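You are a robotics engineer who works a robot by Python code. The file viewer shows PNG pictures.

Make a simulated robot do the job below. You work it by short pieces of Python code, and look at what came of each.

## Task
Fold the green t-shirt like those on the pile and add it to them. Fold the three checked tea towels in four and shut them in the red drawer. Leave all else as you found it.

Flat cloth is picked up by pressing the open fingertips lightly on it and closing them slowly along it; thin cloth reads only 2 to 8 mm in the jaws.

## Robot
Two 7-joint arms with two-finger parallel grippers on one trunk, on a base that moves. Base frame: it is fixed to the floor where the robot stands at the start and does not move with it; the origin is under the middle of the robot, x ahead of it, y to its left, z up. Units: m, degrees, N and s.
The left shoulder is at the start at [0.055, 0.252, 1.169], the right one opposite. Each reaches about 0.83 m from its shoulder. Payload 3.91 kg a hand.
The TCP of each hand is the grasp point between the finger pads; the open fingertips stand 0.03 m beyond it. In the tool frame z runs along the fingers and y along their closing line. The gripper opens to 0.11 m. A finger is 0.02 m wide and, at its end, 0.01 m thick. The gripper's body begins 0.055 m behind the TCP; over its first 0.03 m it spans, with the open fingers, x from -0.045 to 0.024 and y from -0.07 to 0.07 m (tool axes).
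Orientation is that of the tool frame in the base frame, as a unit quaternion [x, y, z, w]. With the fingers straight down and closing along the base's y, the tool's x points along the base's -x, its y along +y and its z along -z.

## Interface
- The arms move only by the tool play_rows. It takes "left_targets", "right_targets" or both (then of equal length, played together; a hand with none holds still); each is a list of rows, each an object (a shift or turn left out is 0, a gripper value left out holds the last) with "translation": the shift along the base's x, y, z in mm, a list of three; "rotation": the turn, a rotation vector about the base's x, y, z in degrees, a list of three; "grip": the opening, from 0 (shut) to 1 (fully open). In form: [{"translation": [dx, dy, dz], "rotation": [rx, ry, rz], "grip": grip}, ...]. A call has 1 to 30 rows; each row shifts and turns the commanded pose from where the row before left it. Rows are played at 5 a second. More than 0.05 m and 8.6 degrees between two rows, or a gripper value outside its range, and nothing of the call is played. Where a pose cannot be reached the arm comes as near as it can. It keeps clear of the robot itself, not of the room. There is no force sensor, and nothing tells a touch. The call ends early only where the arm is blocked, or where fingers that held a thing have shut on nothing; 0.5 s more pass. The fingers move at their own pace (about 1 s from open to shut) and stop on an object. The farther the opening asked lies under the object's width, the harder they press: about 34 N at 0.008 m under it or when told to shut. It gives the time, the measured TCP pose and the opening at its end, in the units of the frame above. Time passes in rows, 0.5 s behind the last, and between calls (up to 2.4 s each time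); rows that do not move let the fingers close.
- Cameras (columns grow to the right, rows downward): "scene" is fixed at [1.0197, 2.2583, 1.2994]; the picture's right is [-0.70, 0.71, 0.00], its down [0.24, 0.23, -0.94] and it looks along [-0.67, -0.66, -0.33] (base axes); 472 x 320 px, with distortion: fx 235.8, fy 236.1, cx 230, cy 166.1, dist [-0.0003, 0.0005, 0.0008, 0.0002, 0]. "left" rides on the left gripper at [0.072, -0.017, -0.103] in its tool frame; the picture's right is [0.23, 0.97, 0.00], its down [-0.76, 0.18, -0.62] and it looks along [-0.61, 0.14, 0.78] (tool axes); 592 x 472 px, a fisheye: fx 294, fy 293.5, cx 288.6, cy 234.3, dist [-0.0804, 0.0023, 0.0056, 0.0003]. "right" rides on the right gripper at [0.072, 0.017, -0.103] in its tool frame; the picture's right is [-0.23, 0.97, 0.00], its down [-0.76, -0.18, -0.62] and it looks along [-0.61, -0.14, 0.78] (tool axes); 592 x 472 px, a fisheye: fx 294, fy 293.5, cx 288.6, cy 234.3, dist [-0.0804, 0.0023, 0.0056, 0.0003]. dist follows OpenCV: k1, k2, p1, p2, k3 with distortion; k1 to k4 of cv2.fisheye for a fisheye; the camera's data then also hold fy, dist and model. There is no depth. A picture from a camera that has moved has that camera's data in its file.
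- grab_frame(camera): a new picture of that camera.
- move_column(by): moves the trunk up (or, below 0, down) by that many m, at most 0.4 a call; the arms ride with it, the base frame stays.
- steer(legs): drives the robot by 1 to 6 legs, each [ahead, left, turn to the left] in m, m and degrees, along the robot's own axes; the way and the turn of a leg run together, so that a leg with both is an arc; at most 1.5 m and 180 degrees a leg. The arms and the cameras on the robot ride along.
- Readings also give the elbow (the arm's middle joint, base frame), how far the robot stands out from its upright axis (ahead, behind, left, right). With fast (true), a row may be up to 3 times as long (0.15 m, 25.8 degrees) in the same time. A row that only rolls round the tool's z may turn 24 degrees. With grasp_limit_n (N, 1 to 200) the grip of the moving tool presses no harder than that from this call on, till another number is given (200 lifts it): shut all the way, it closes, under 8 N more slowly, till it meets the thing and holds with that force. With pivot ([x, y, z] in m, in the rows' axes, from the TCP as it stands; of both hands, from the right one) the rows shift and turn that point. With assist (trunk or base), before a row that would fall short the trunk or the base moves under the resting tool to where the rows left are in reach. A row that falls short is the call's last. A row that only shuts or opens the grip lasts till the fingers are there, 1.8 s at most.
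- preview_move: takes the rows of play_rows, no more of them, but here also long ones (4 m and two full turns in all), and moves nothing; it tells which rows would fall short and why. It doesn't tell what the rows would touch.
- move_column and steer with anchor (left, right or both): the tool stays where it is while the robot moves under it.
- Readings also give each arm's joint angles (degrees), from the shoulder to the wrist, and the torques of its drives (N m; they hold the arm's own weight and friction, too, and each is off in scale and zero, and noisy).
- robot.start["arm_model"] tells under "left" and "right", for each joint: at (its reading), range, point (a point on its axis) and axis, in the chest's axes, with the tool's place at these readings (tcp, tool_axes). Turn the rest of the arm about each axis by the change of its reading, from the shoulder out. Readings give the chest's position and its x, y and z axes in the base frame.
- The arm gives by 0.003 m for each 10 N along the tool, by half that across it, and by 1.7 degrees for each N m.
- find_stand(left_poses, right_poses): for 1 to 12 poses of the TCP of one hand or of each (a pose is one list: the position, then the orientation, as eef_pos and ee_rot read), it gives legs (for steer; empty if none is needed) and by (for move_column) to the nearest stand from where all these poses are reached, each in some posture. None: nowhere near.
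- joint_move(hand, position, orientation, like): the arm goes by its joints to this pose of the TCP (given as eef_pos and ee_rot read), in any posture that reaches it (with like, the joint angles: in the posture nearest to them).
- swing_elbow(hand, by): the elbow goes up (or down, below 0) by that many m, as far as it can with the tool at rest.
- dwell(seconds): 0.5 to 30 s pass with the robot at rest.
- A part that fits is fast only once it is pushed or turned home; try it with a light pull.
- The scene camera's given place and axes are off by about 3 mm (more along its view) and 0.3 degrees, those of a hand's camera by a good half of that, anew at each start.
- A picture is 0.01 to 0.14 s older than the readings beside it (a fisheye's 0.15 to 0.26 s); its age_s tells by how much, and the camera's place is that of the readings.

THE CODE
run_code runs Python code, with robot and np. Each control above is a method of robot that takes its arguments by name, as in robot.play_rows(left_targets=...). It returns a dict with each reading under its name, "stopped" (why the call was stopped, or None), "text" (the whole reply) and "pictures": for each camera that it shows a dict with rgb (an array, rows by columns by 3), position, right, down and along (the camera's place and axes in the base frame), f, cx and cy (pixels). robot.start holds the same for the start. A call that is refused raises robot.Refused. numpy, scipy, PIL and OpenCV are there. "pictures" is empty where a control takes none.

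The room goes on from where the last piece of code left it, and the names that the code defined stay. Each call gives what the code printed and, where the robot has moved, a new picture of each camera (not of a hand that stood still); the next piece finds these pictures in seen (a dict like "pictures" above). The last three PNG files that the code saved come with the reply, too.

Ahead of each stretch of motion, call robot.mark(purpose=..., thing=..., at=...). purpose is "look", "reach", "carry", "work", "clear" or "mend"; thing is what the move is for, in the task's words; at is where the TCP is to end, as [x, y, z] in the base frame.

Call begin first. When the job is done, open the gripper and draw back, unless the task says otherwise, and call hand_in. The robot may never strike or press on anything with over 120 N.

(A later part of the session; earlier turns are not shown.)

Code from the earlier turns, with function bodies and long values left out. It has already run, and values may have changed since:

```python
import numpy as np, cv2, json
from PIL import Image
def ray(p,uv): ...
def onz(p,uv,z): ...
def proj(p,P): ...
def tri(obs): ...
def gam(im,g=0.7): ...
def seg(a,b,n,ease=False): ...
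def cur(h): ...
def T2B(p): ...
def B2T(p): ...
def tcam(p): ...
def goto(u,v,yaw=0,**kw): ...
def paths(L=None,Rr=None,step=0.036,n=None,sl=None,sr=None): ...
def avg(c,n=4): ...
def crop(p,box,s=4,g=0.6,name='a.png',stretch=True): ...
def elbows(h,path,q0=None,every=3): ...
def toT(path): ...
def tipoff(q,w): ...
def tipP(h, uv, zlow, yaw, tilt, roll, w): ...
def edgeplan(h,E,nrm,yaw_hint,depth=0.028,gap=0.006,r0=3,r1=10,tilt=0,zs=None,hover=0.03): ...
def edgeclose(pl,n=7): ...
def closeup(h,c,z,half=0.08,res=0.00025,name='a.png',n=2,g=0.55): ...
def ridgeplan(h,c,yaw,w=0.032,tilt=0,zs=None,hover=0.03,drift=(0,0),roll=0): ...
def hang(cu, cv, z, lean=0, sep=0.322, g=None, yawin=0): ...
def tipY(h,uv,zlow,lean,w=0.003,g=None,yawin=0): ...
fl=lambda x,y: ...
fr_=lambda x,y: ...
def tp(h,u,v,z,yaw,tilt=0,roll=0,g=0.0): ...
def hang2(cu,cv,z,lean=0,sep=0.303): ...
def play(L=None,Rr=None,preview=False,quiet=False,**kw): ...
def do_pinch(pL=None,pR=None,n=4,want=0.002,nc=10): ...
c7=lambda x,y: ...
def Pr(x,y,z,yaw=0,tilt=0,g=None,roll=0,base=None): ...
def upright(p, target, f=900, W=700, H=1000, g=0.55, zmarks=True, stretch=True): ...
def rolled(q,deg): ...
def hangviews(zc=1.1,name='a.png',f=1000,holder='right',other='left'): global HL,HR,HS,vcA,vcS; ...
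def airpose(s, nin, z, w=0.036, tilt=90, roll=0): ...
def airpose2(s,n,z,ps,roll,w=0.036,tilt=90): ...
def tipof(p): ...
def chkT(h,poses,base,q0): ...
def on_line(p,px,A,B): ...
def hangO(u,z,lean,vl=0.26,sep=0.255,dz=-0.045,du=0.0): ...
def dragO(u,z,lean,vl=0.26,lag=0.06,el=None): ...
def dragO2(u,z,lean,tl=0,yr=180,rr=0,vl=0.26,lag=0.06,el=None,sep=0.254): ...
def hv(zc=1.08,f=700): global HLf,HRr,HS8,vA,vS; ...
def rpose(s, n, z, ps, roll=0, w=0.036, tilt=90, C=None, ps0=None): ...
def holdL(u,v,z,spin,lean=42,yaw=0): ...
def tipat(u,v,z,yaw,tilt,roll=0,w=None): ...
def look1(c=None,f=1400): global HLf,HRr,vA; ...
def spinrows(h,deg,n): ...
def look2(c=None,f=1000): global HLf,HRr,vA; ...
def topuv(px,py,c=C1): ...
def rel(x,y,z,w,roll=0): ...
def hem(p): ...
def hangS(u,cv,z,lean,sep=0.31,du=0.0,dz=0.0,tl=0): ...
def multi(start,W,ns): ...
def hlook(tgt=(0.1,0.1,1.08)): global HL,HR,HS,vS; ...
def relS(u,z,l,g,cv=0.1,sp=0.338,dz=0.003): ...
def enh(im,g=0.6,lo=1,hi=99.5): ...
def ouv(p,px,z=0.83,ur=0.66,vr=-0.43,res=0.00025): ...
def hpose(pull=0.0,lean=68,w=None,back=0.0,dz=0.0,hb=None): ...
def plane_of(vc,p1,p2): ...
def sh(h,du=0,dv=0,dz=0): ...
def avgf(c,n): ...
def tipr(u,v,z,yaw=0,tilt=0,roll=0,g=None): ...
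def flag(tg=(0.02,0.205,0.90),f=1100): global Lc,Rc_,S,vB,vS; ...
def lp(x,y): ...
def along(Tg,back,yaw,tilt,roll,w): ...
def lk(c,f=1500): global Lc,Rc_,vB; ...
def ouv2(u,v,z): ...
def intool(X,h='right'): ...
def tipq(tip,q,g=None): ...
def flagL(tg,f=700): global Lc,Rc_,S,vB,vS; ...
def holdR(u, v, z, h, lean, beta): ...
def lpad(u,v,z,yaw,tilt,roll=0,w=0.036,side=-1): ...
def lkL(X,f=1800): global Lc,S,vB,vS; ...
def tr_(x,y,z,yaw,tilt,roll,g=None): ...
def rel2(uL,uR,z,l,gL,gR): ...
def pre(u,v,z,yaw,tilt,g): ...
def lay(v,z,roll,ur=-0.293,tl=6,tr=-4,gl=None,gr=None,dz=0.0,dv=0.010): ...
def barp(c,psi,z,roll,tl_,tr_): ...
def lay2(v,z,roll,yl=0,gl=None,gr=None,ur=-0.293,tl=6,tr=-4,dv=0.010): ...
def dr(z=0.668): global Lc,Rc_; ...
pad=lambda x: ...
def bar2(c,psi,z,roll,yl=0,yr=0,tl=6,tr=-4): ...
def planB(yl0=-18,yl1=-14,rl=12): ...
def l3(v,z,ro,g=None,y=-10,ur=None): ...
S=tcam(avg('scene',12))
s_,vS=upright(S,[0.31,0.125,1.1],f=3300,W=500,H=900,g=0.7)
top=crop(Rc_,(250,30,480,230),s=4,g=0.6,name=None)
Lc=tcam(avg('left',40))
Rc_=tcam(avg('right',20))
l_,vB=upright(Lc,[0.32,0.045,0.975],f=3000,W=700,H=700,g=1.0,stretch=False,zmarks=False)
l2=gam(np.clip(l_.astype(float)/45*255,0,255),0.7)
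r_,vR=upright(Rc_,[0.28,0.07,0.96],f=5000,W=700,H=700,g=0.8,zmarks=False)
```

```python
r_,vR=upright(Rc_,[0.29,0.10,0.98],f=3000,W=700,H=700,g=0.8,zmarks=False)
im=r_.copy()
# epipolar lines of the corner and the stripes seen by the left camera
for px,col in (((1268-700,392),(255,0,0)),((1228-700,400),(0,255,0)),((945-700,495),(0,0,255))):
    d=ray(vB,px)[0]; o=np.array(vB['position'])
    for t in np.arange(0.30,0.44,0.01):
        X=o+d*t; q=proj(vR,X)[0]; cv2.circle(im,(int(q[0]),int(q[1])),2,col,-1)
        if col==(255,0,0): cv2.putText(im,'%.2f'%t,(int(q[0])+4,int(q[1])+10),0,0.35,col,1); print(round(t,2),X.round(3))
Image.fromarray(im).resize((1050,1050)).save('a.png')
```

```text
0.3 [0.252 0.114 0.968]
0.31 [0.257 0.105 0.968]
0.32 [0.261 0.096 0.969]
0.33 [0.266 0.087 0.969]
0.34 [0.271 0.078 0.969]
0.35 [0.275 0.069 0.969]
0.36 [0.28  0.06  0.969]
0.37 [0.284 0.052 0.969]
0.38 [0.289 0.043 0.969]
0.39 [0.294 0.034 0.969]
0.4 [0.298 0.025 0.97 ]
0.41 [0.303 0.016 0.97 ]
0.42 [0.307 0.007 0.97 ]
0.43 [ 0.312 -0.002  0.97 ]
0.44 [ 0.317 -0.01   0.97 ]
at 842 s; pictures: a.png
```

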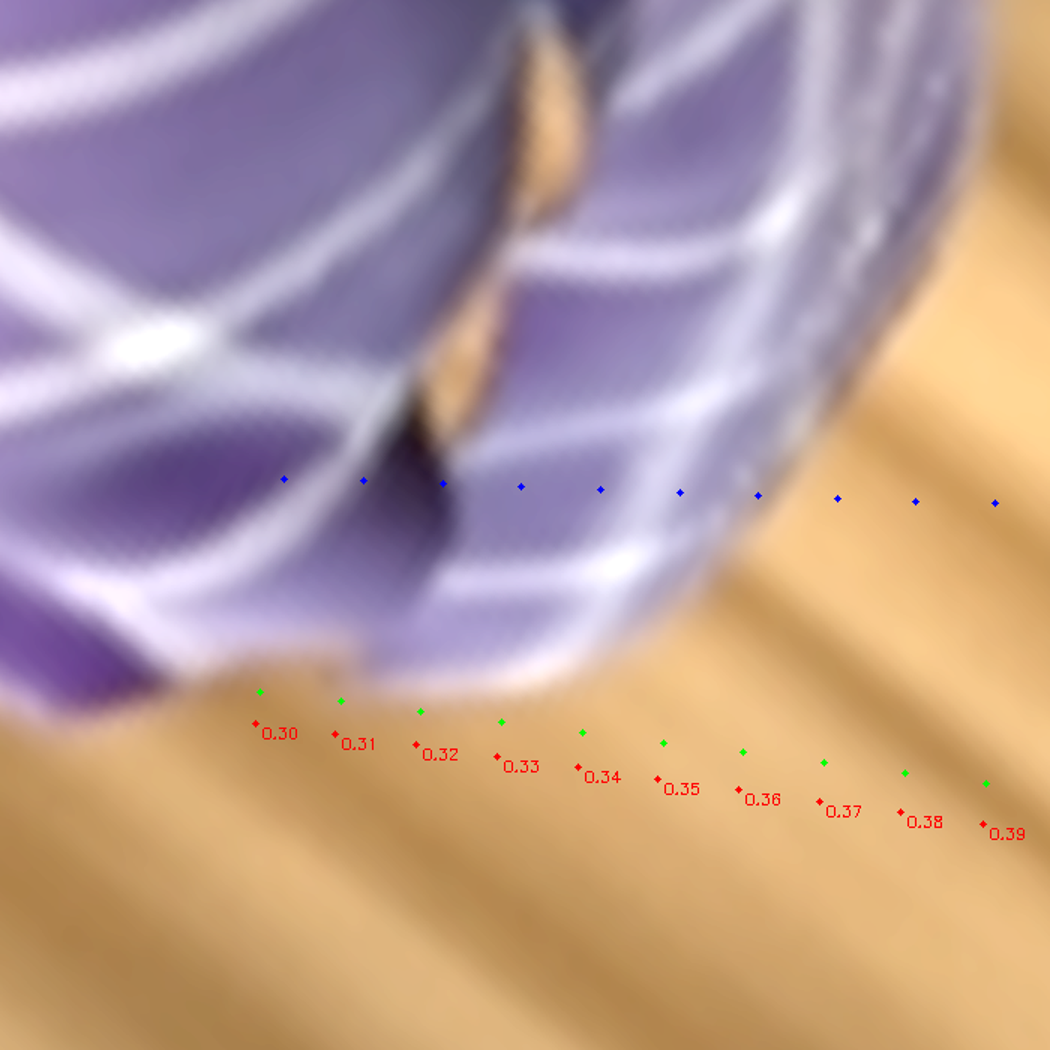

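```python
Tg=np.array([0.286,0.086,0.978])
best=None
for yaw,tilt,back in [(-25,80,0.065),(-30,80,0.065),(-30,74,0.06),(-35,72,0.06)]:
    pre=along(Tg,back,yaw,tilt,0,0.046)
    WL=[tipr(0.232,0.21,0.96,-35,70,0,0.044),pre]
    a,_=paths(WL,None); pv=play(a+seg(a[-1],along(Tg,-0.02,yaw,tilt,0,0.046),3),None,preview=True); print(yaw,tilt,len(a),tipof(pre))
    if 'every row' in pv['text']: best=(yaw,tilt,back); break
print(best)
```

```text
PREVIEW every row is in reach
-25 80 6 [0.228  0.1131 0.9893]
(-25, 80, 0.065)
at 842 s; pictures: scene
```

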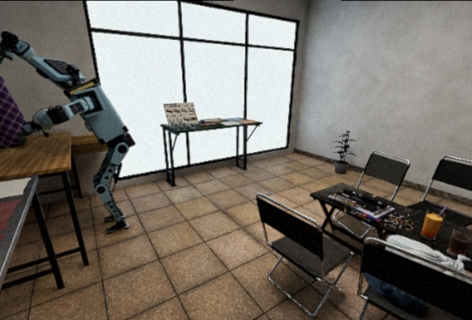

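```python
robot.mark(purpose='reach',thing='purple checked tea towel, the next corner',at=list(T2B(Tg)))
pre=tipat(0.226,0.113,0.979,-25,82,0,0.046)
WL=[tipr(0.228,0.22,0.95,-33,70,0,0.044),tipr(0.221,0.145,0.957,-27,79,0,0.046),pre]
a,_=paths(WL,None,step=0.026); pv=play(a,None,preview=True)
if 'every row' in pv['text']:
    r=play(a,None)
    def lk2(c=(0.27,0.10,0.97),fl=1200,fr=2600):
        global Lc,Rc_,vB,vR
        Lc=tcam(avg('left',10)); Rc_=tcam(avg('right',10))
        l_,vB=upright(Lc,c,f=fl,W=750,H=750,g=0.45); r_,vR=upright(Rc_,c,f=fr,W=750,H=750,g=0.7,zmarks=False)
        Image.fromarray(np.hstack([l_,r_])).save('a.png')
    lk2()
```

```text
PREVIEW every row is in reach
t=844.1 stopped=None base=[0.3795, 0.0555, -14.0] chest=[0.4134, 0.0428, 1.179]
 left p=[ 0.796  -0.0835  0.983 ] w=0.0468 q=[77.0, 22.1, -91.0, 127.8, -26.0, -81.4, 79.9] elbow=[0.7661, 0.3141, 0.9821] err=[-0.2  0.4 -0.2]
 right p=[ 0.8878 -0.1048  1.4403] w=0.0018 q=[155.5, -0.4, -73.6, 45.5, 86.4, -108.2, -44.4] elbow=[0.6101, -0.2351, 1.401] err=[-1.   0.4 -0.1]
at 844 s; pictures: scene, left, a.png
```

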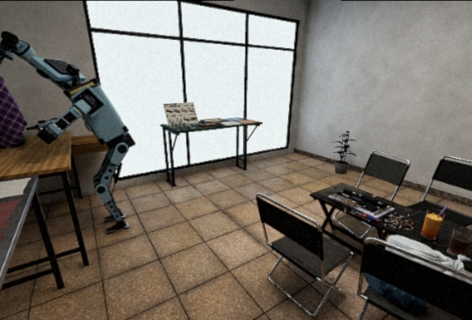

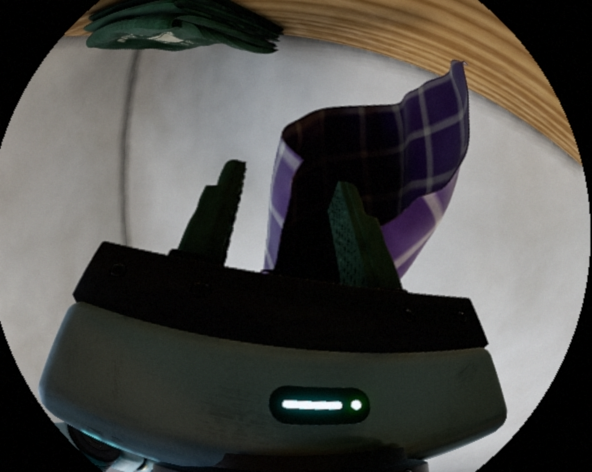

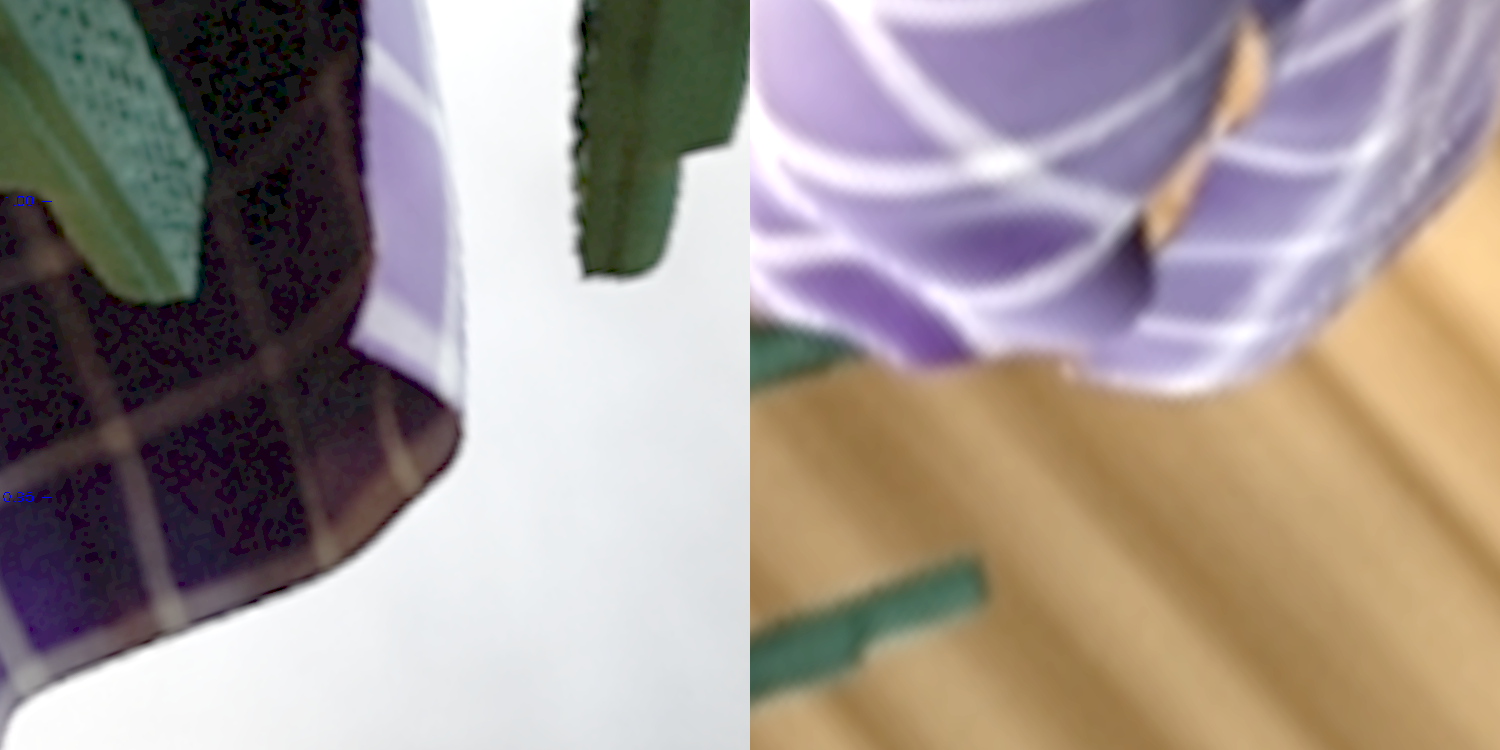

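```python
for k,p1,p2 in [('corner',(352,343),(1066,373)),('stripe',(455,408),(1212,388)),('stripe up',(440,120),(1262,330)),('finger',(583,277),(975,553))]:
    X,e=tri([(vB,p1),(vR,(p2[0]-750,p2[1]))]); print(k,X.round(4),np.round(e,4))
p,q,_=cur('left'); print(B2T(p+q.apply([0.0085,-0.023,0.03])))
print(onz(vB,[(330,565),(175,628),(30,690)],0.95))
```

```text
corner [0.2609 0.1078 0.9727] [0.0011 0.0011]
stripe [0.2809 0.0836 0.9677] [0.0017 0.0017]
stripe up [0.2897 0.0819 1.026 ] [0.0012 0.0012]
finger [0.2195 0.0921 0.9723] [0.0033 0.0033]
[0.2152 0.0927 0.9706]
[[ 0.4237  0.0646  0.95  ]
 [ 1.5111 -0.0525  0.95  ]
 [-0.6595  0.1855  0.95  ]]
at 844 s; pictures: none, as the robot has not moved
```

```python
G=tipat(0.283,0.0895,0.981,-29,81,0,0.044)
rows=multi(cur('left'),[tipat(0.256,0.101,0.983,-27,81,0,0.046),G],[2,3])
pv=play(rows,None,preview=True)
if 'every row' in pv['text']:
    r=play(rows,None,quiet=True)
    lk2(); Image.open('a.png').save('b.png')
```

```text
PREVIEW every row is in reach
at 846 s; pictures: scene, left, a.png, b.png
```

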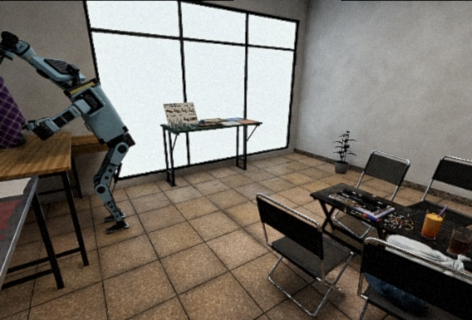

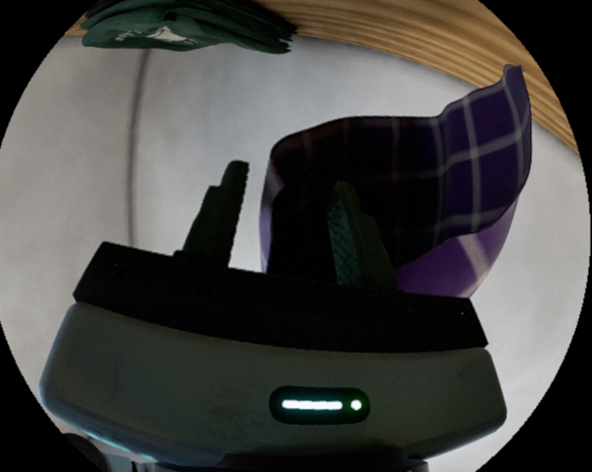

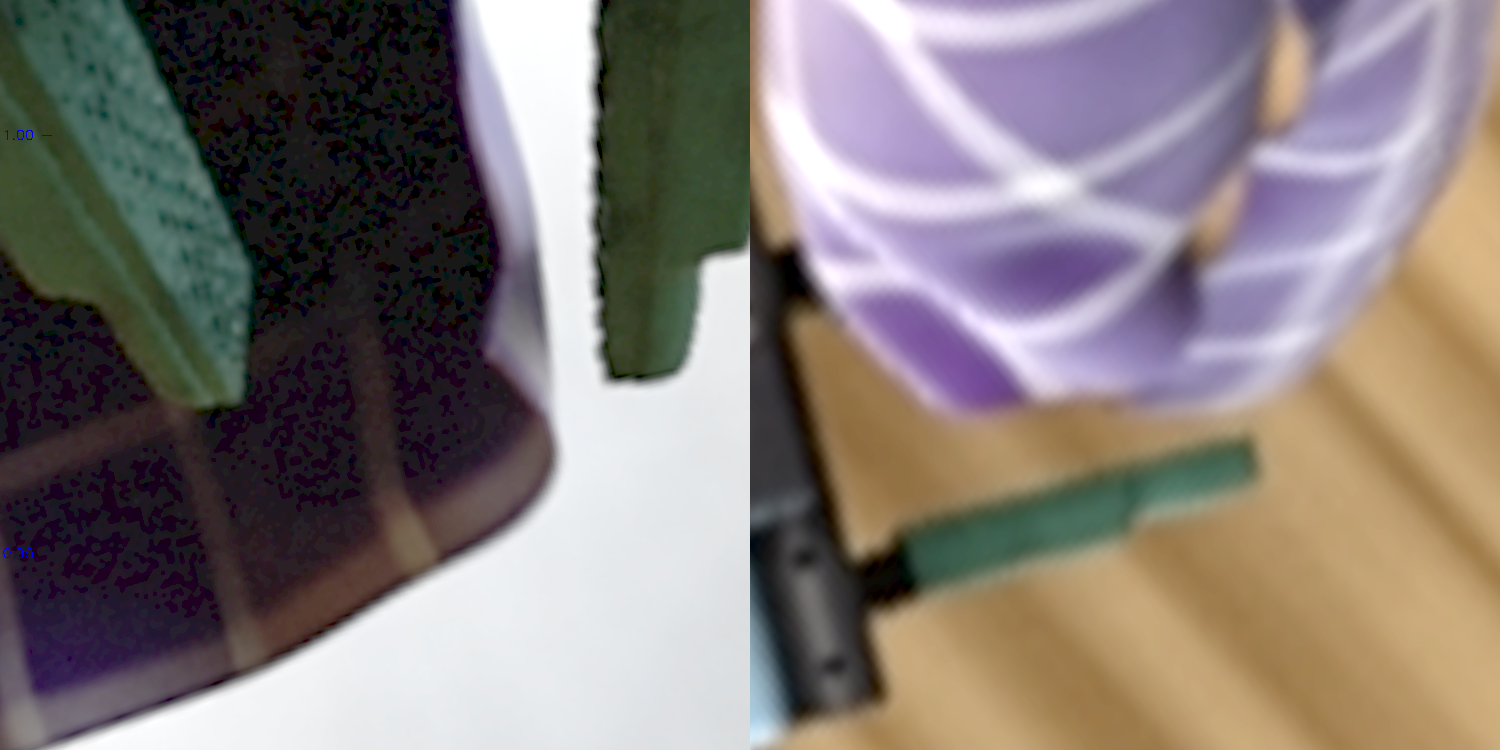

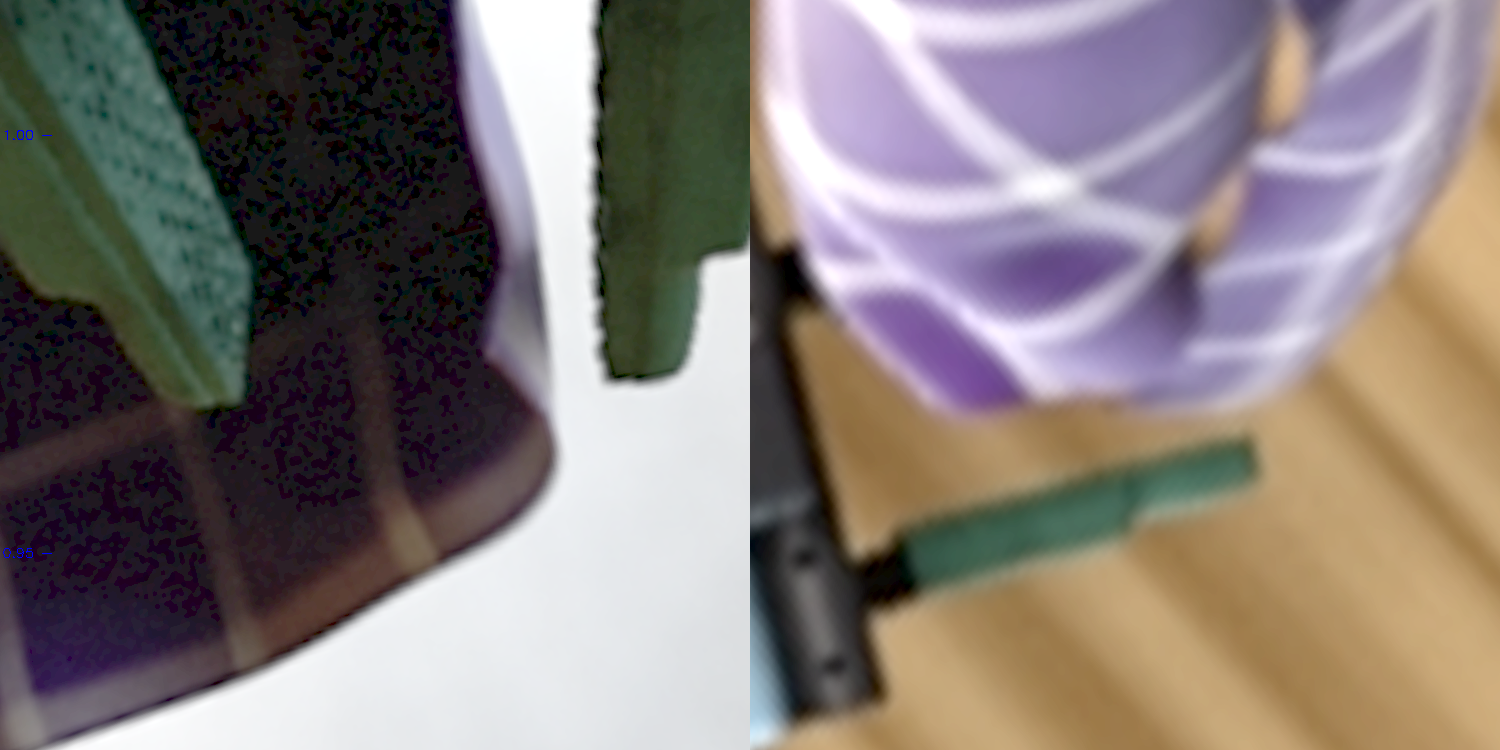

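```python
lk2()
X,e=tri([(vB,(485,352)),(vR,(1125-750,397))]); print(X.round(4),e)
p,q,_=cur('left'); print('tool', q.inv().apply(T2B(X)-p).round(4))
```

```text
[0.265  0.0929 0.9723] [0.0038547762764428754, 0.0038547762764428936]
tool [ 0.0113 -0.0058  0.0142]
at 847 s; pictures: a.png
```

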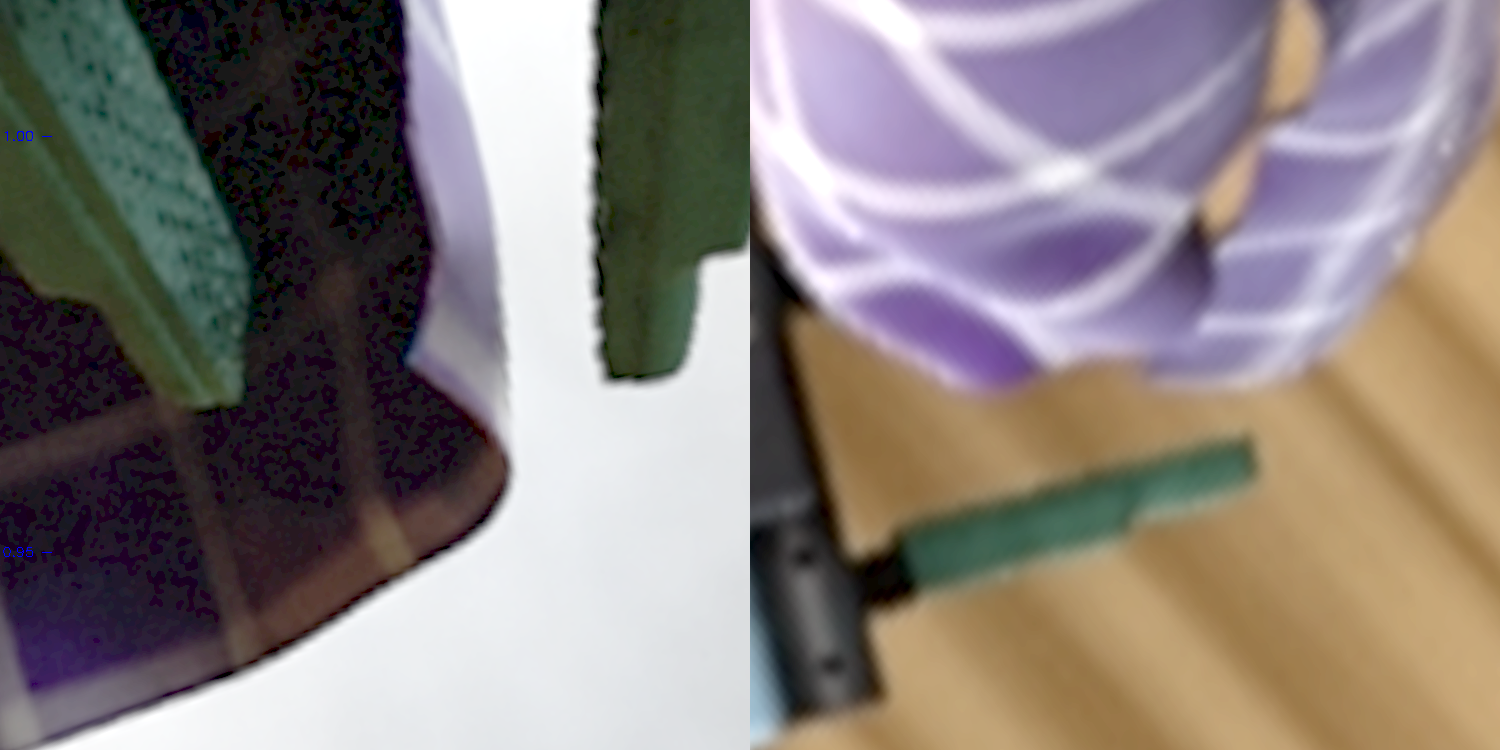

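```python
G2=tipat(0.2855,0.0835,0.981,-29,81,0,0.0)
r=play(seg(cur('left'),G2,5)+[G2],None)
lk2()
```

```text
t=848.7 stopped=None base=[0.3795, 0.0555, -14.0] chest=[0.4134, 0.0427, 1.179]
 left p=[ 0.8493 -0.1234  0.9852] w=0.0021 q=[82.2, 20.5, -88.3, 116.6, -18.6, -68.4, 81.4] elbow=[0.783, 0.2999, 1.006] err=[ 0.1  0.7 -0.5]
 right p=[ 0.8878 -0.105   1.4404] w=0.0018 q=[155.5, -0.4, -73.6, 45.5, 86.4, -108.2, -44.4] elbow=[0.6101, -0.2351, 1.401] err=[-1.   0.2 -0. ]
at 849 s; pictures: scene, left, a.png
```

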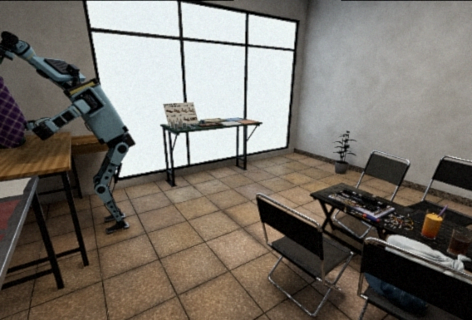

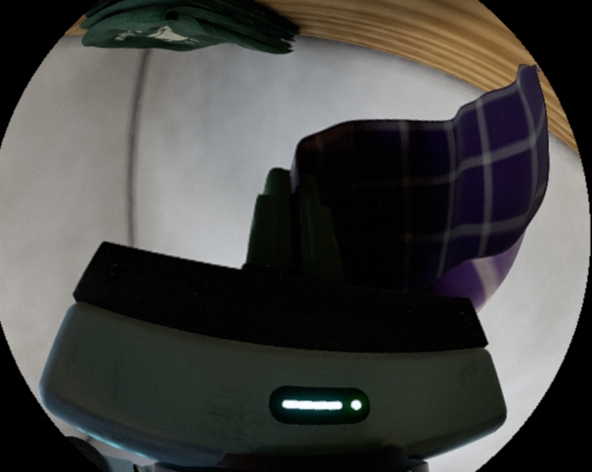

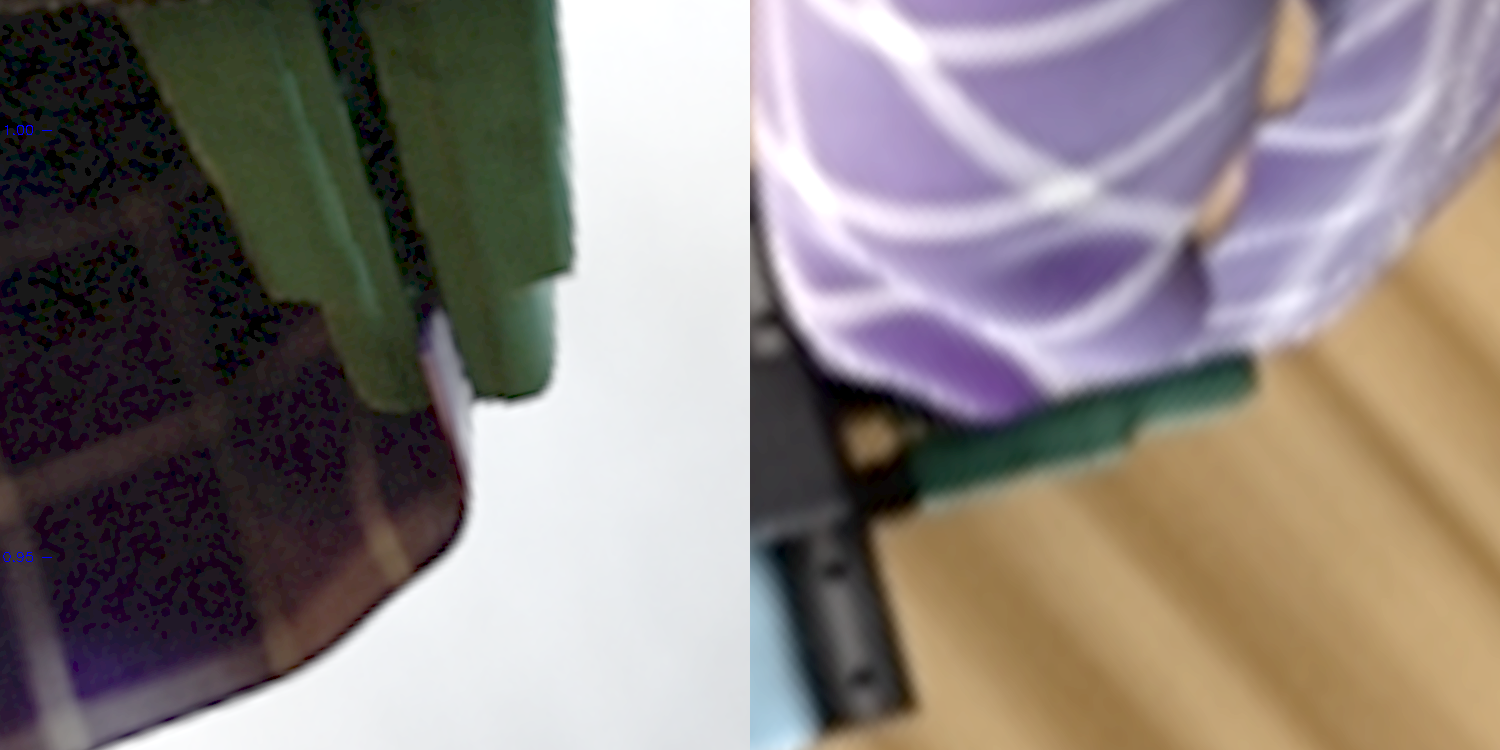

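```python
robot.mark(purpose='work',thing='purple checked tea towel: spread by two corners',at=list(T2B(np.array([0.24,0.385,1.25]))))
WL=[tipr(0.248,0.115,0.987,-42,78,0),tipr(0.245,0.19,1.015,-62,72,0),tipr(0.25,0.30,1.10,-80,55,5),tipr(0.25,0.365,1.185,-90,32,15),tipr(0.24,0.385,1.215,-90,10,22)]
WR=[tipr(0.33,0.11,1.412,90,0,-33),tipr(0.335,0.085,1.415,90,0,-33),tipr(0.31,0.04,1.415,90,3,-32),tipr(0.275,-0.015,1.345,90,6,-28),tipr(0.24,-0.045,1.215,90,10,-22)]
ns=[3,4,5,5,5]
a=multi(cur('left'),WL,ns); b=multi(cur('right'),WR,ns)
print([round(float(np.linalg.norm(tipof(x)-tipof(y))),3) for x,y in zip(a,b)])
pv=play(a,b,preview=True)
if 'every row' in pv['text']:
    r=play(a[:12],b[:12])
    hlook((0.28,0.17,1.12))
```

```text
[0.434, 0.433, 0.433, 0.428, 0.425, 0.423, 0.423, 0.415, 0.41, 0.407, 0.409, 0.413, 0.405, 0.401, 0.401, 0.405, 0.413, 0.411, 0.412, 0.415, 0.421, 0.43]
PREVIEW every row is in reach
t=852.8 stopped=None base=[0.3795, 0.0555, -14.0] chest=[0.413, 0.0426, 1.18]
 left p=[0.883  0.0998 1.118 ] w=0.0021 q=[164.8, 51.6, -146.3, 115.4, -10.2, 30.3, 102.1] elbow=[0.705, 0.487, 1.329] err=[-0.5 -0.1  0.9]
 right p=[ 0.8698 -0.1898  1.4407] w=0.0018 q=[153.0, 14.3, -72.0, 58.4, 89.0, -108.4, -45.8] elbow=[0.5951, -0.32, 1.39] err=[-0.1 -0.1  0.3]
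at 853 s; pictures: scene, right, left, a.png
```

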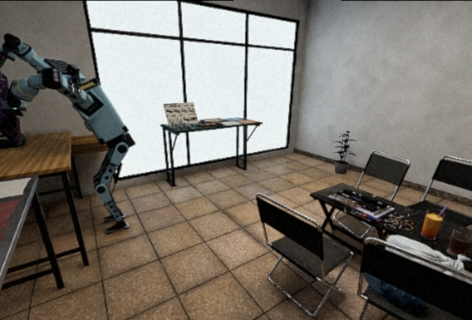

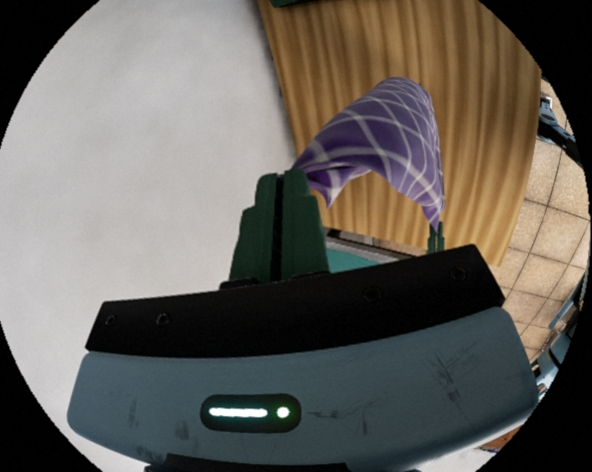

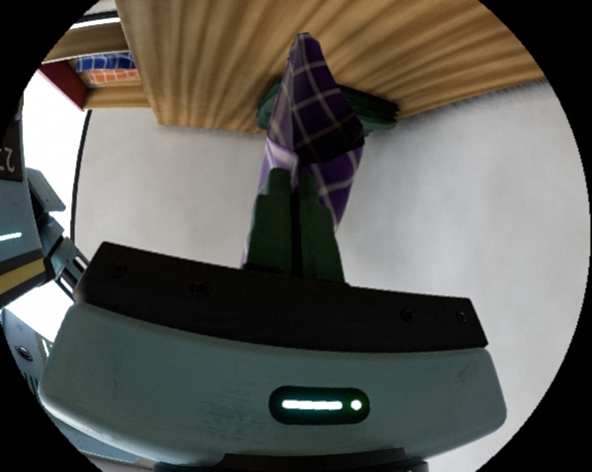

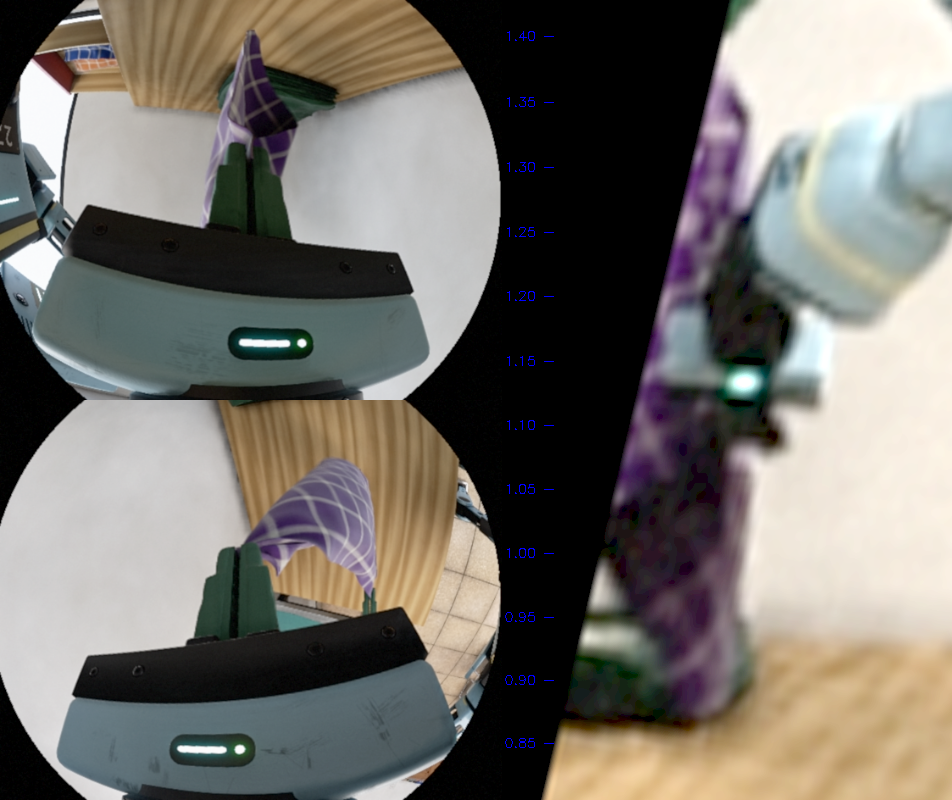

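```python
r=play(a[12:],b[12:])
hlook((0.24,0.17,1.05))
```

```text
t=858.4 stopped=None base=[0.3795, 0.0555, -14.0] chest=[0.4132, 0.0424, 1.1792]
 left p=[0.8831 0.1678 1.2429] w=0.0021 q=[167.1, 52.1, -112.8, 110.1, -65.5, 79.1, 144.4] elbow=[0.6911, 0.4861, 1.347] err=[ 0.1 -0.1  0.5]
 right p=[ 0.7867 -0.2622  1.2427] w=0.0018 q=[134.9, 48.1, -72.8, 107.8, 100.6, -96.8, -30.0] elbow=[0.53, -0.4831, 1.2701] err=[-0.3 -0.3  0.3]
at 859 s; pictures: scene, right, left, a.png
```

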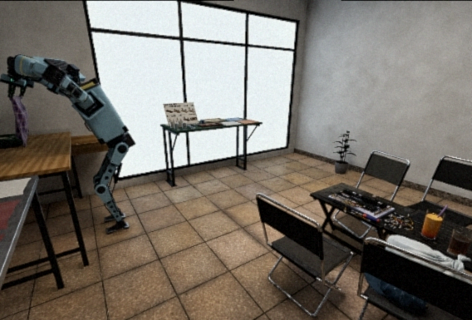

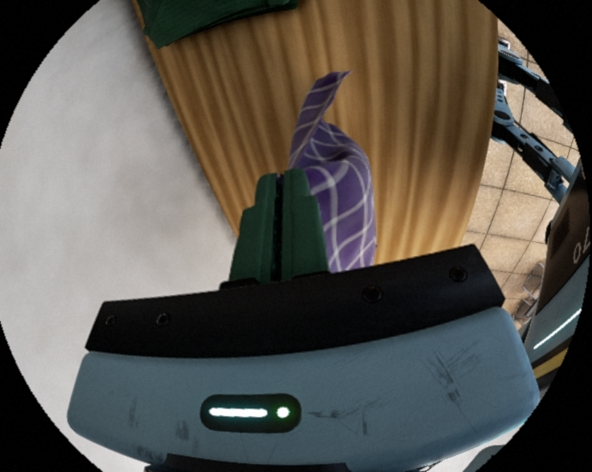

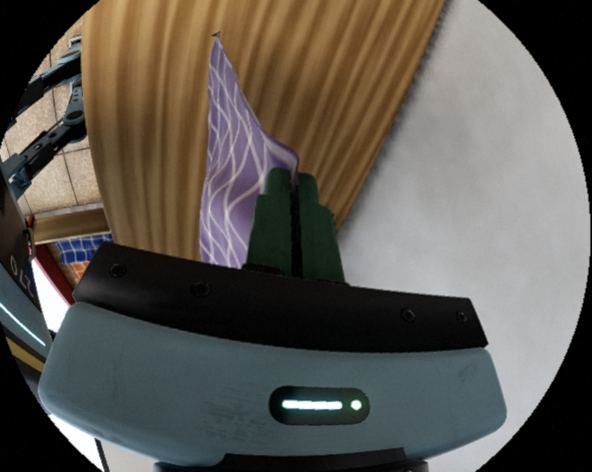

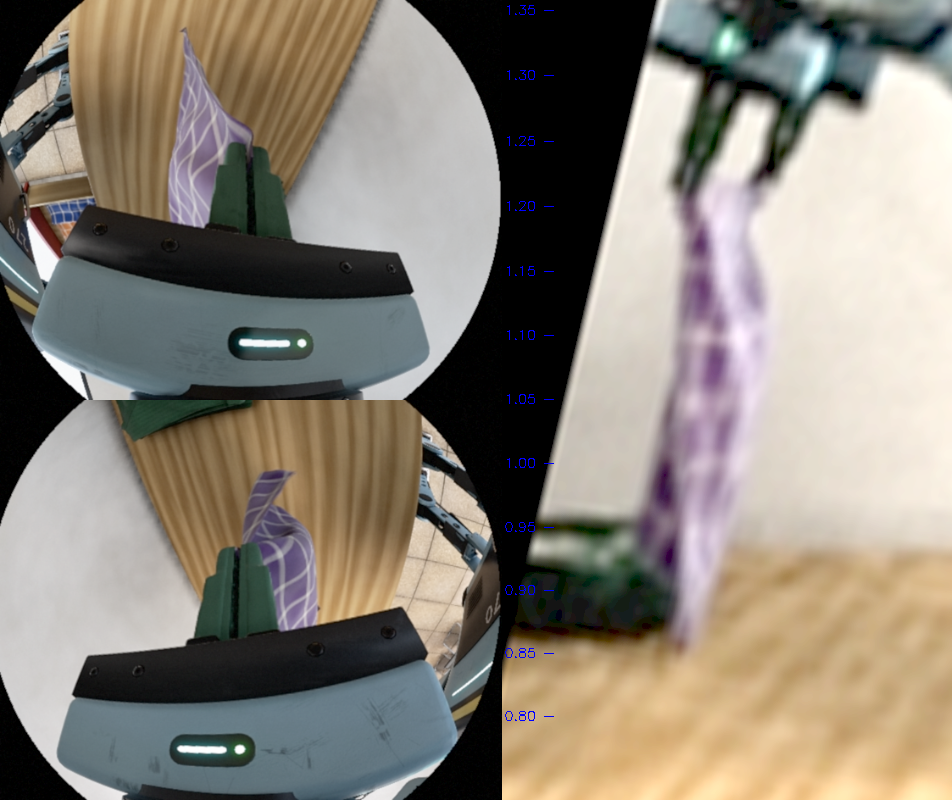

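```python
robot.mark(purpose='work',thing='purple checked tea towel: lay it flat over the table edge',at=list(T2B(np.array([0.273,0.40,1.015]))))
r=goto(-0.385,0.175,0)
print(tipof(cur('left')),tipof(cur('right')))
cv=0.175
def hs(u,z,lean,sep=0.462,tl=8,tr=10): return tipr(u,cv+sep/2,z,-90,tl,lean),tipr(u,cv-sep/2,z,90,tr,-lean)
D1=[hs(0.02,1.19,12,0.45),hs(-0.04,1.14,3,0.458),hs(-0.045,1.065,0)]
D2=[hs(0.05,1.04,0),hs(0.17,1.015,4),hs(0.273,0.985,10)]
F=[hs(0.287,0.937,10),hs(0.265,0.913,10),hs(0.212,0.893,12),hs(0.152,0.86,14),hs(0.103,0.832,20),hs(0.092,0.812,20)]
W=D1+D2+F
a=multi(cur('left'),[w[0] for w in W],[2]*len(W)); b=multi(cur('right'),[w[1] for w in W],[2]*len(W))
pv=play(a,b,preview=True)
```

```text
t=860.7 stopped=None base=[0.2331, 0.09, -12.9] chest=[0.2702, 0.0799, 1.1792]
 left p=[0.7371 0.217  1.2426] w=0.0021 q=[167.2, 52.1, -112.8, 110.1, -65.5, 79.1, 144.4] elbow=[0.536, 0.5301, 1.3469] err=[0. 0. 0.]
 right p=[ 0.6517 -0.2153  1.2429] w=0.0018 q=[135.0, 47.9, -72.8, 107.4, 100.8, -97.1, -30.0] elbow=[0.3999, -0.4409, 1.2701] err=[0. 0. 0.]
baseT [-0.3884  0.1724 -0.3   ]
[0.0869 0.4014 1.2152] [ 0.0976 -0.0286  1.2155]
PREVIEW every row is in reach
at 861 s; pictures: scene, right, left
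```

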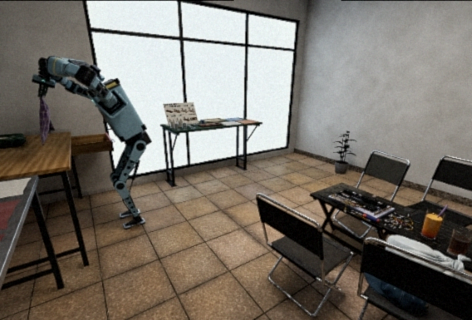

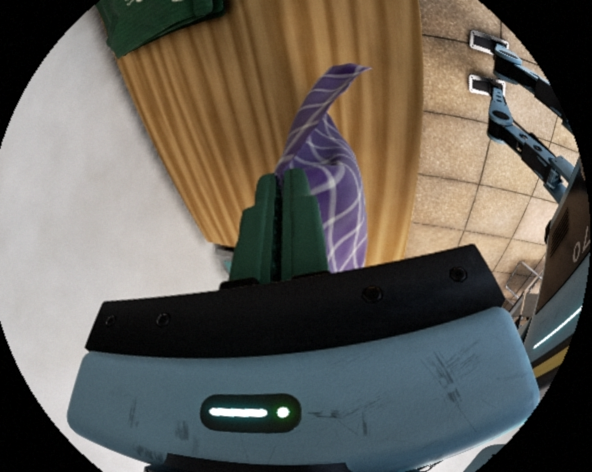

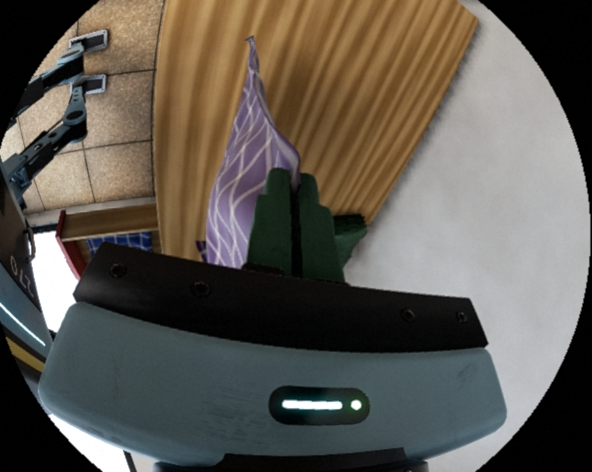

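```python
D1=[hs(0.02,1.205,12,0.45),hs(-0.04,1.175,4,0.458),hs(-0.048,1.12,0),hs(-0.04,1.065,0)]
a,b=paths([w[0] for w in D1],[w[1] for w in D1],step=0.026)
pv=play(a,b,preview=True)
if 'every row' in pv['text']:
    r=play(a,b); hlook((-0.04,0.175,0.92))
```

```text
PREVIEW every row is in reach
t=865.6 stopped=None base=[0.2329, 0.09, -12.9] chest=[0.2693, 0.0803, 1.1804]
 left p=[0.6228 0.2459 1.0953] w=0.0021 q=[141.5, 64.6, -98.4, 133.3, -66.7, 86.9, 158.9] elbow=[0.5542, 0.569, 1.249] err=[-2.1 -0.1  0.6]
 right p=[ 0.521  -0.213   1.0956] w=0.0018 q=[122.6, 63.7, -77.4, 132.8, 111.0, -92.9, -18.3] elbow=[0.335, -0.4851, 1.2079] err=[-1.1  1.   1.1]
at 866 s; pictures: scene, right, left, a.png
```

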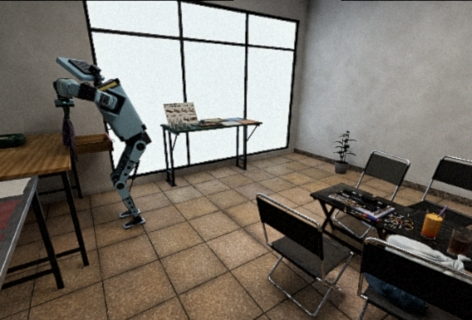

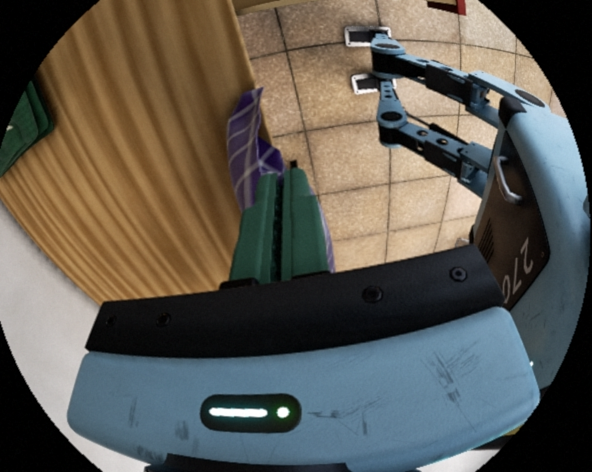

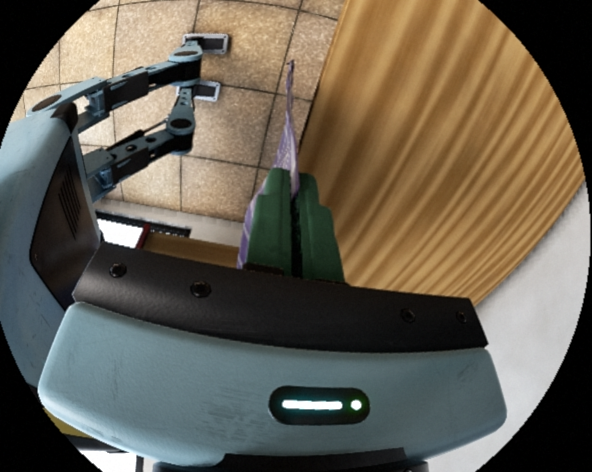

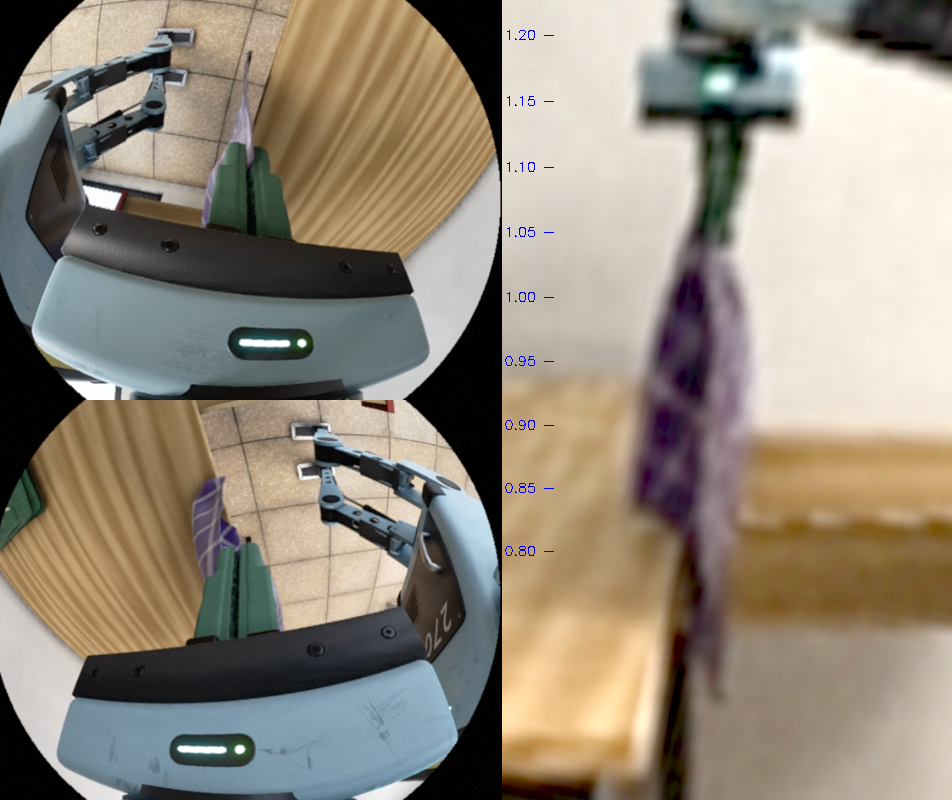

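```python
Rc_=tcam(avg('right',20)); Lc=tcam(avg('left',12)); S=tcam(avg('scene',30))
Image.fromarray(np.hstack([crop(Rc_,(200,70,350,280),s=5,g=0.55,name=None),crop(Lc,(210,50,360,260),s=5,g=0.55,name=None)])).save('a.png')
print(Rc_['position'], onz(Rc_,[(263,88),(245,90),(229,120)],0.803))
```

```text
[-0.0578 -0.1497  1.1845] [[-0.0092 -0.0263  0.803 ]
 [ 0.015  -0.0303  0.803 ]
 [ 0.0509  0.0089  0.803 ]]
at 867 s; pictures: a.png
```

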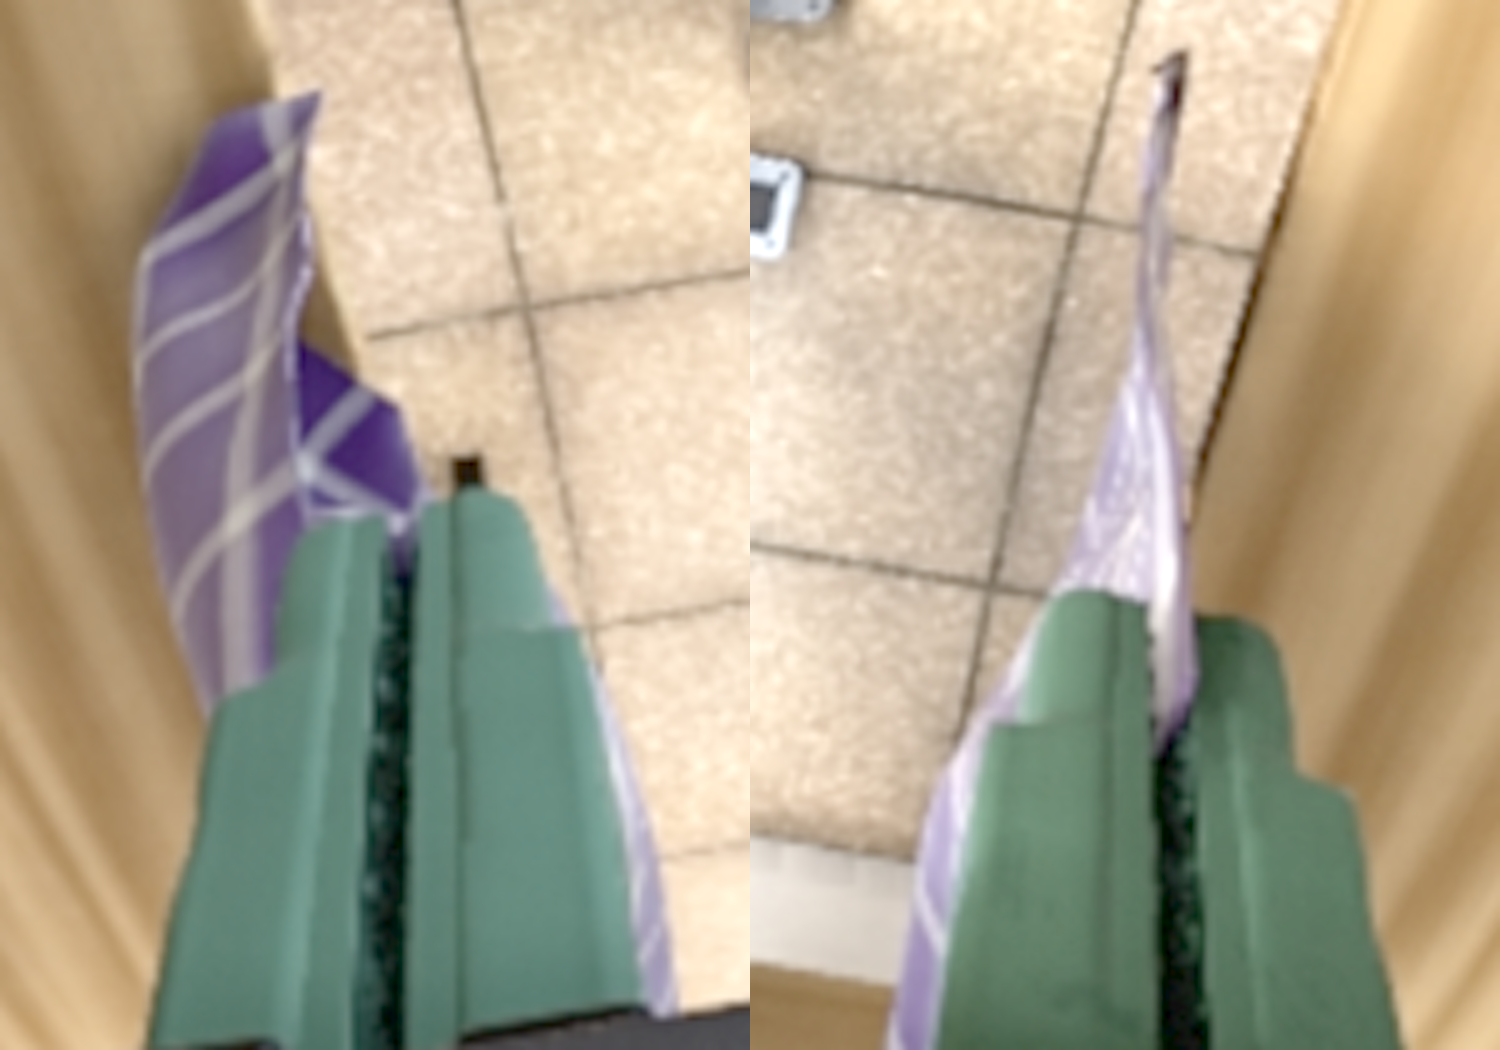

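```python
robot.mark(purpose='mend',thing='purple checked tea towel: free its lower corner from the table edge',at=list(hs(-0.055,1.07,0,tr=-20)[1][0]))
WL=[hs(-0.042,1.10,0)[0],hs(-0.045,1.11,0)[0],hs(-0.042,1.075,0)[0]]
WR=[tipr(-0.052,cv-0.228,1.125,90,-8,0),tipr(-0.066,cv-0.229,1.145,90,-22,2),tipr(-0.06,cv-0.233,1.075,90,-22,0)]
a=multi(cur('left'),WL,[3,2,4]); b=multi(cur('right'),WR,[3,2,4])
pv=play(a,b,preview=True)
if 'every row' in pv['text']:
    r=play(a,b); hlook((-0.04,0.175,0.92))
```

```text
PREVIEW every row is in reach
t=869.3 stopped=None base=[0.2329, 0.09, -12.9] chest=[0.2695, 0.0802, 1.1799]
 left p=[0.6217 0.2463 1.1046] w=0.0021 q=[143.1, 64.3, -98.0, 132.8, -65.0, 87.8, 158.9] elbow=[0.553, 0.5692, 1.2541] err=[-1.3 -0.2 -0.1]
 right p=[ 0.5046 -0.1961  1.1033] w=0.0018 q=[145.0, 41.5, -101.0, 133.0, 113.6, -104.2, -2.5] elbow=[0.4131, -0.4139, 1.3088] err=[-1.1 -0.6  0.5]
at 870 s; pictures: scene, right, left, a.png
```

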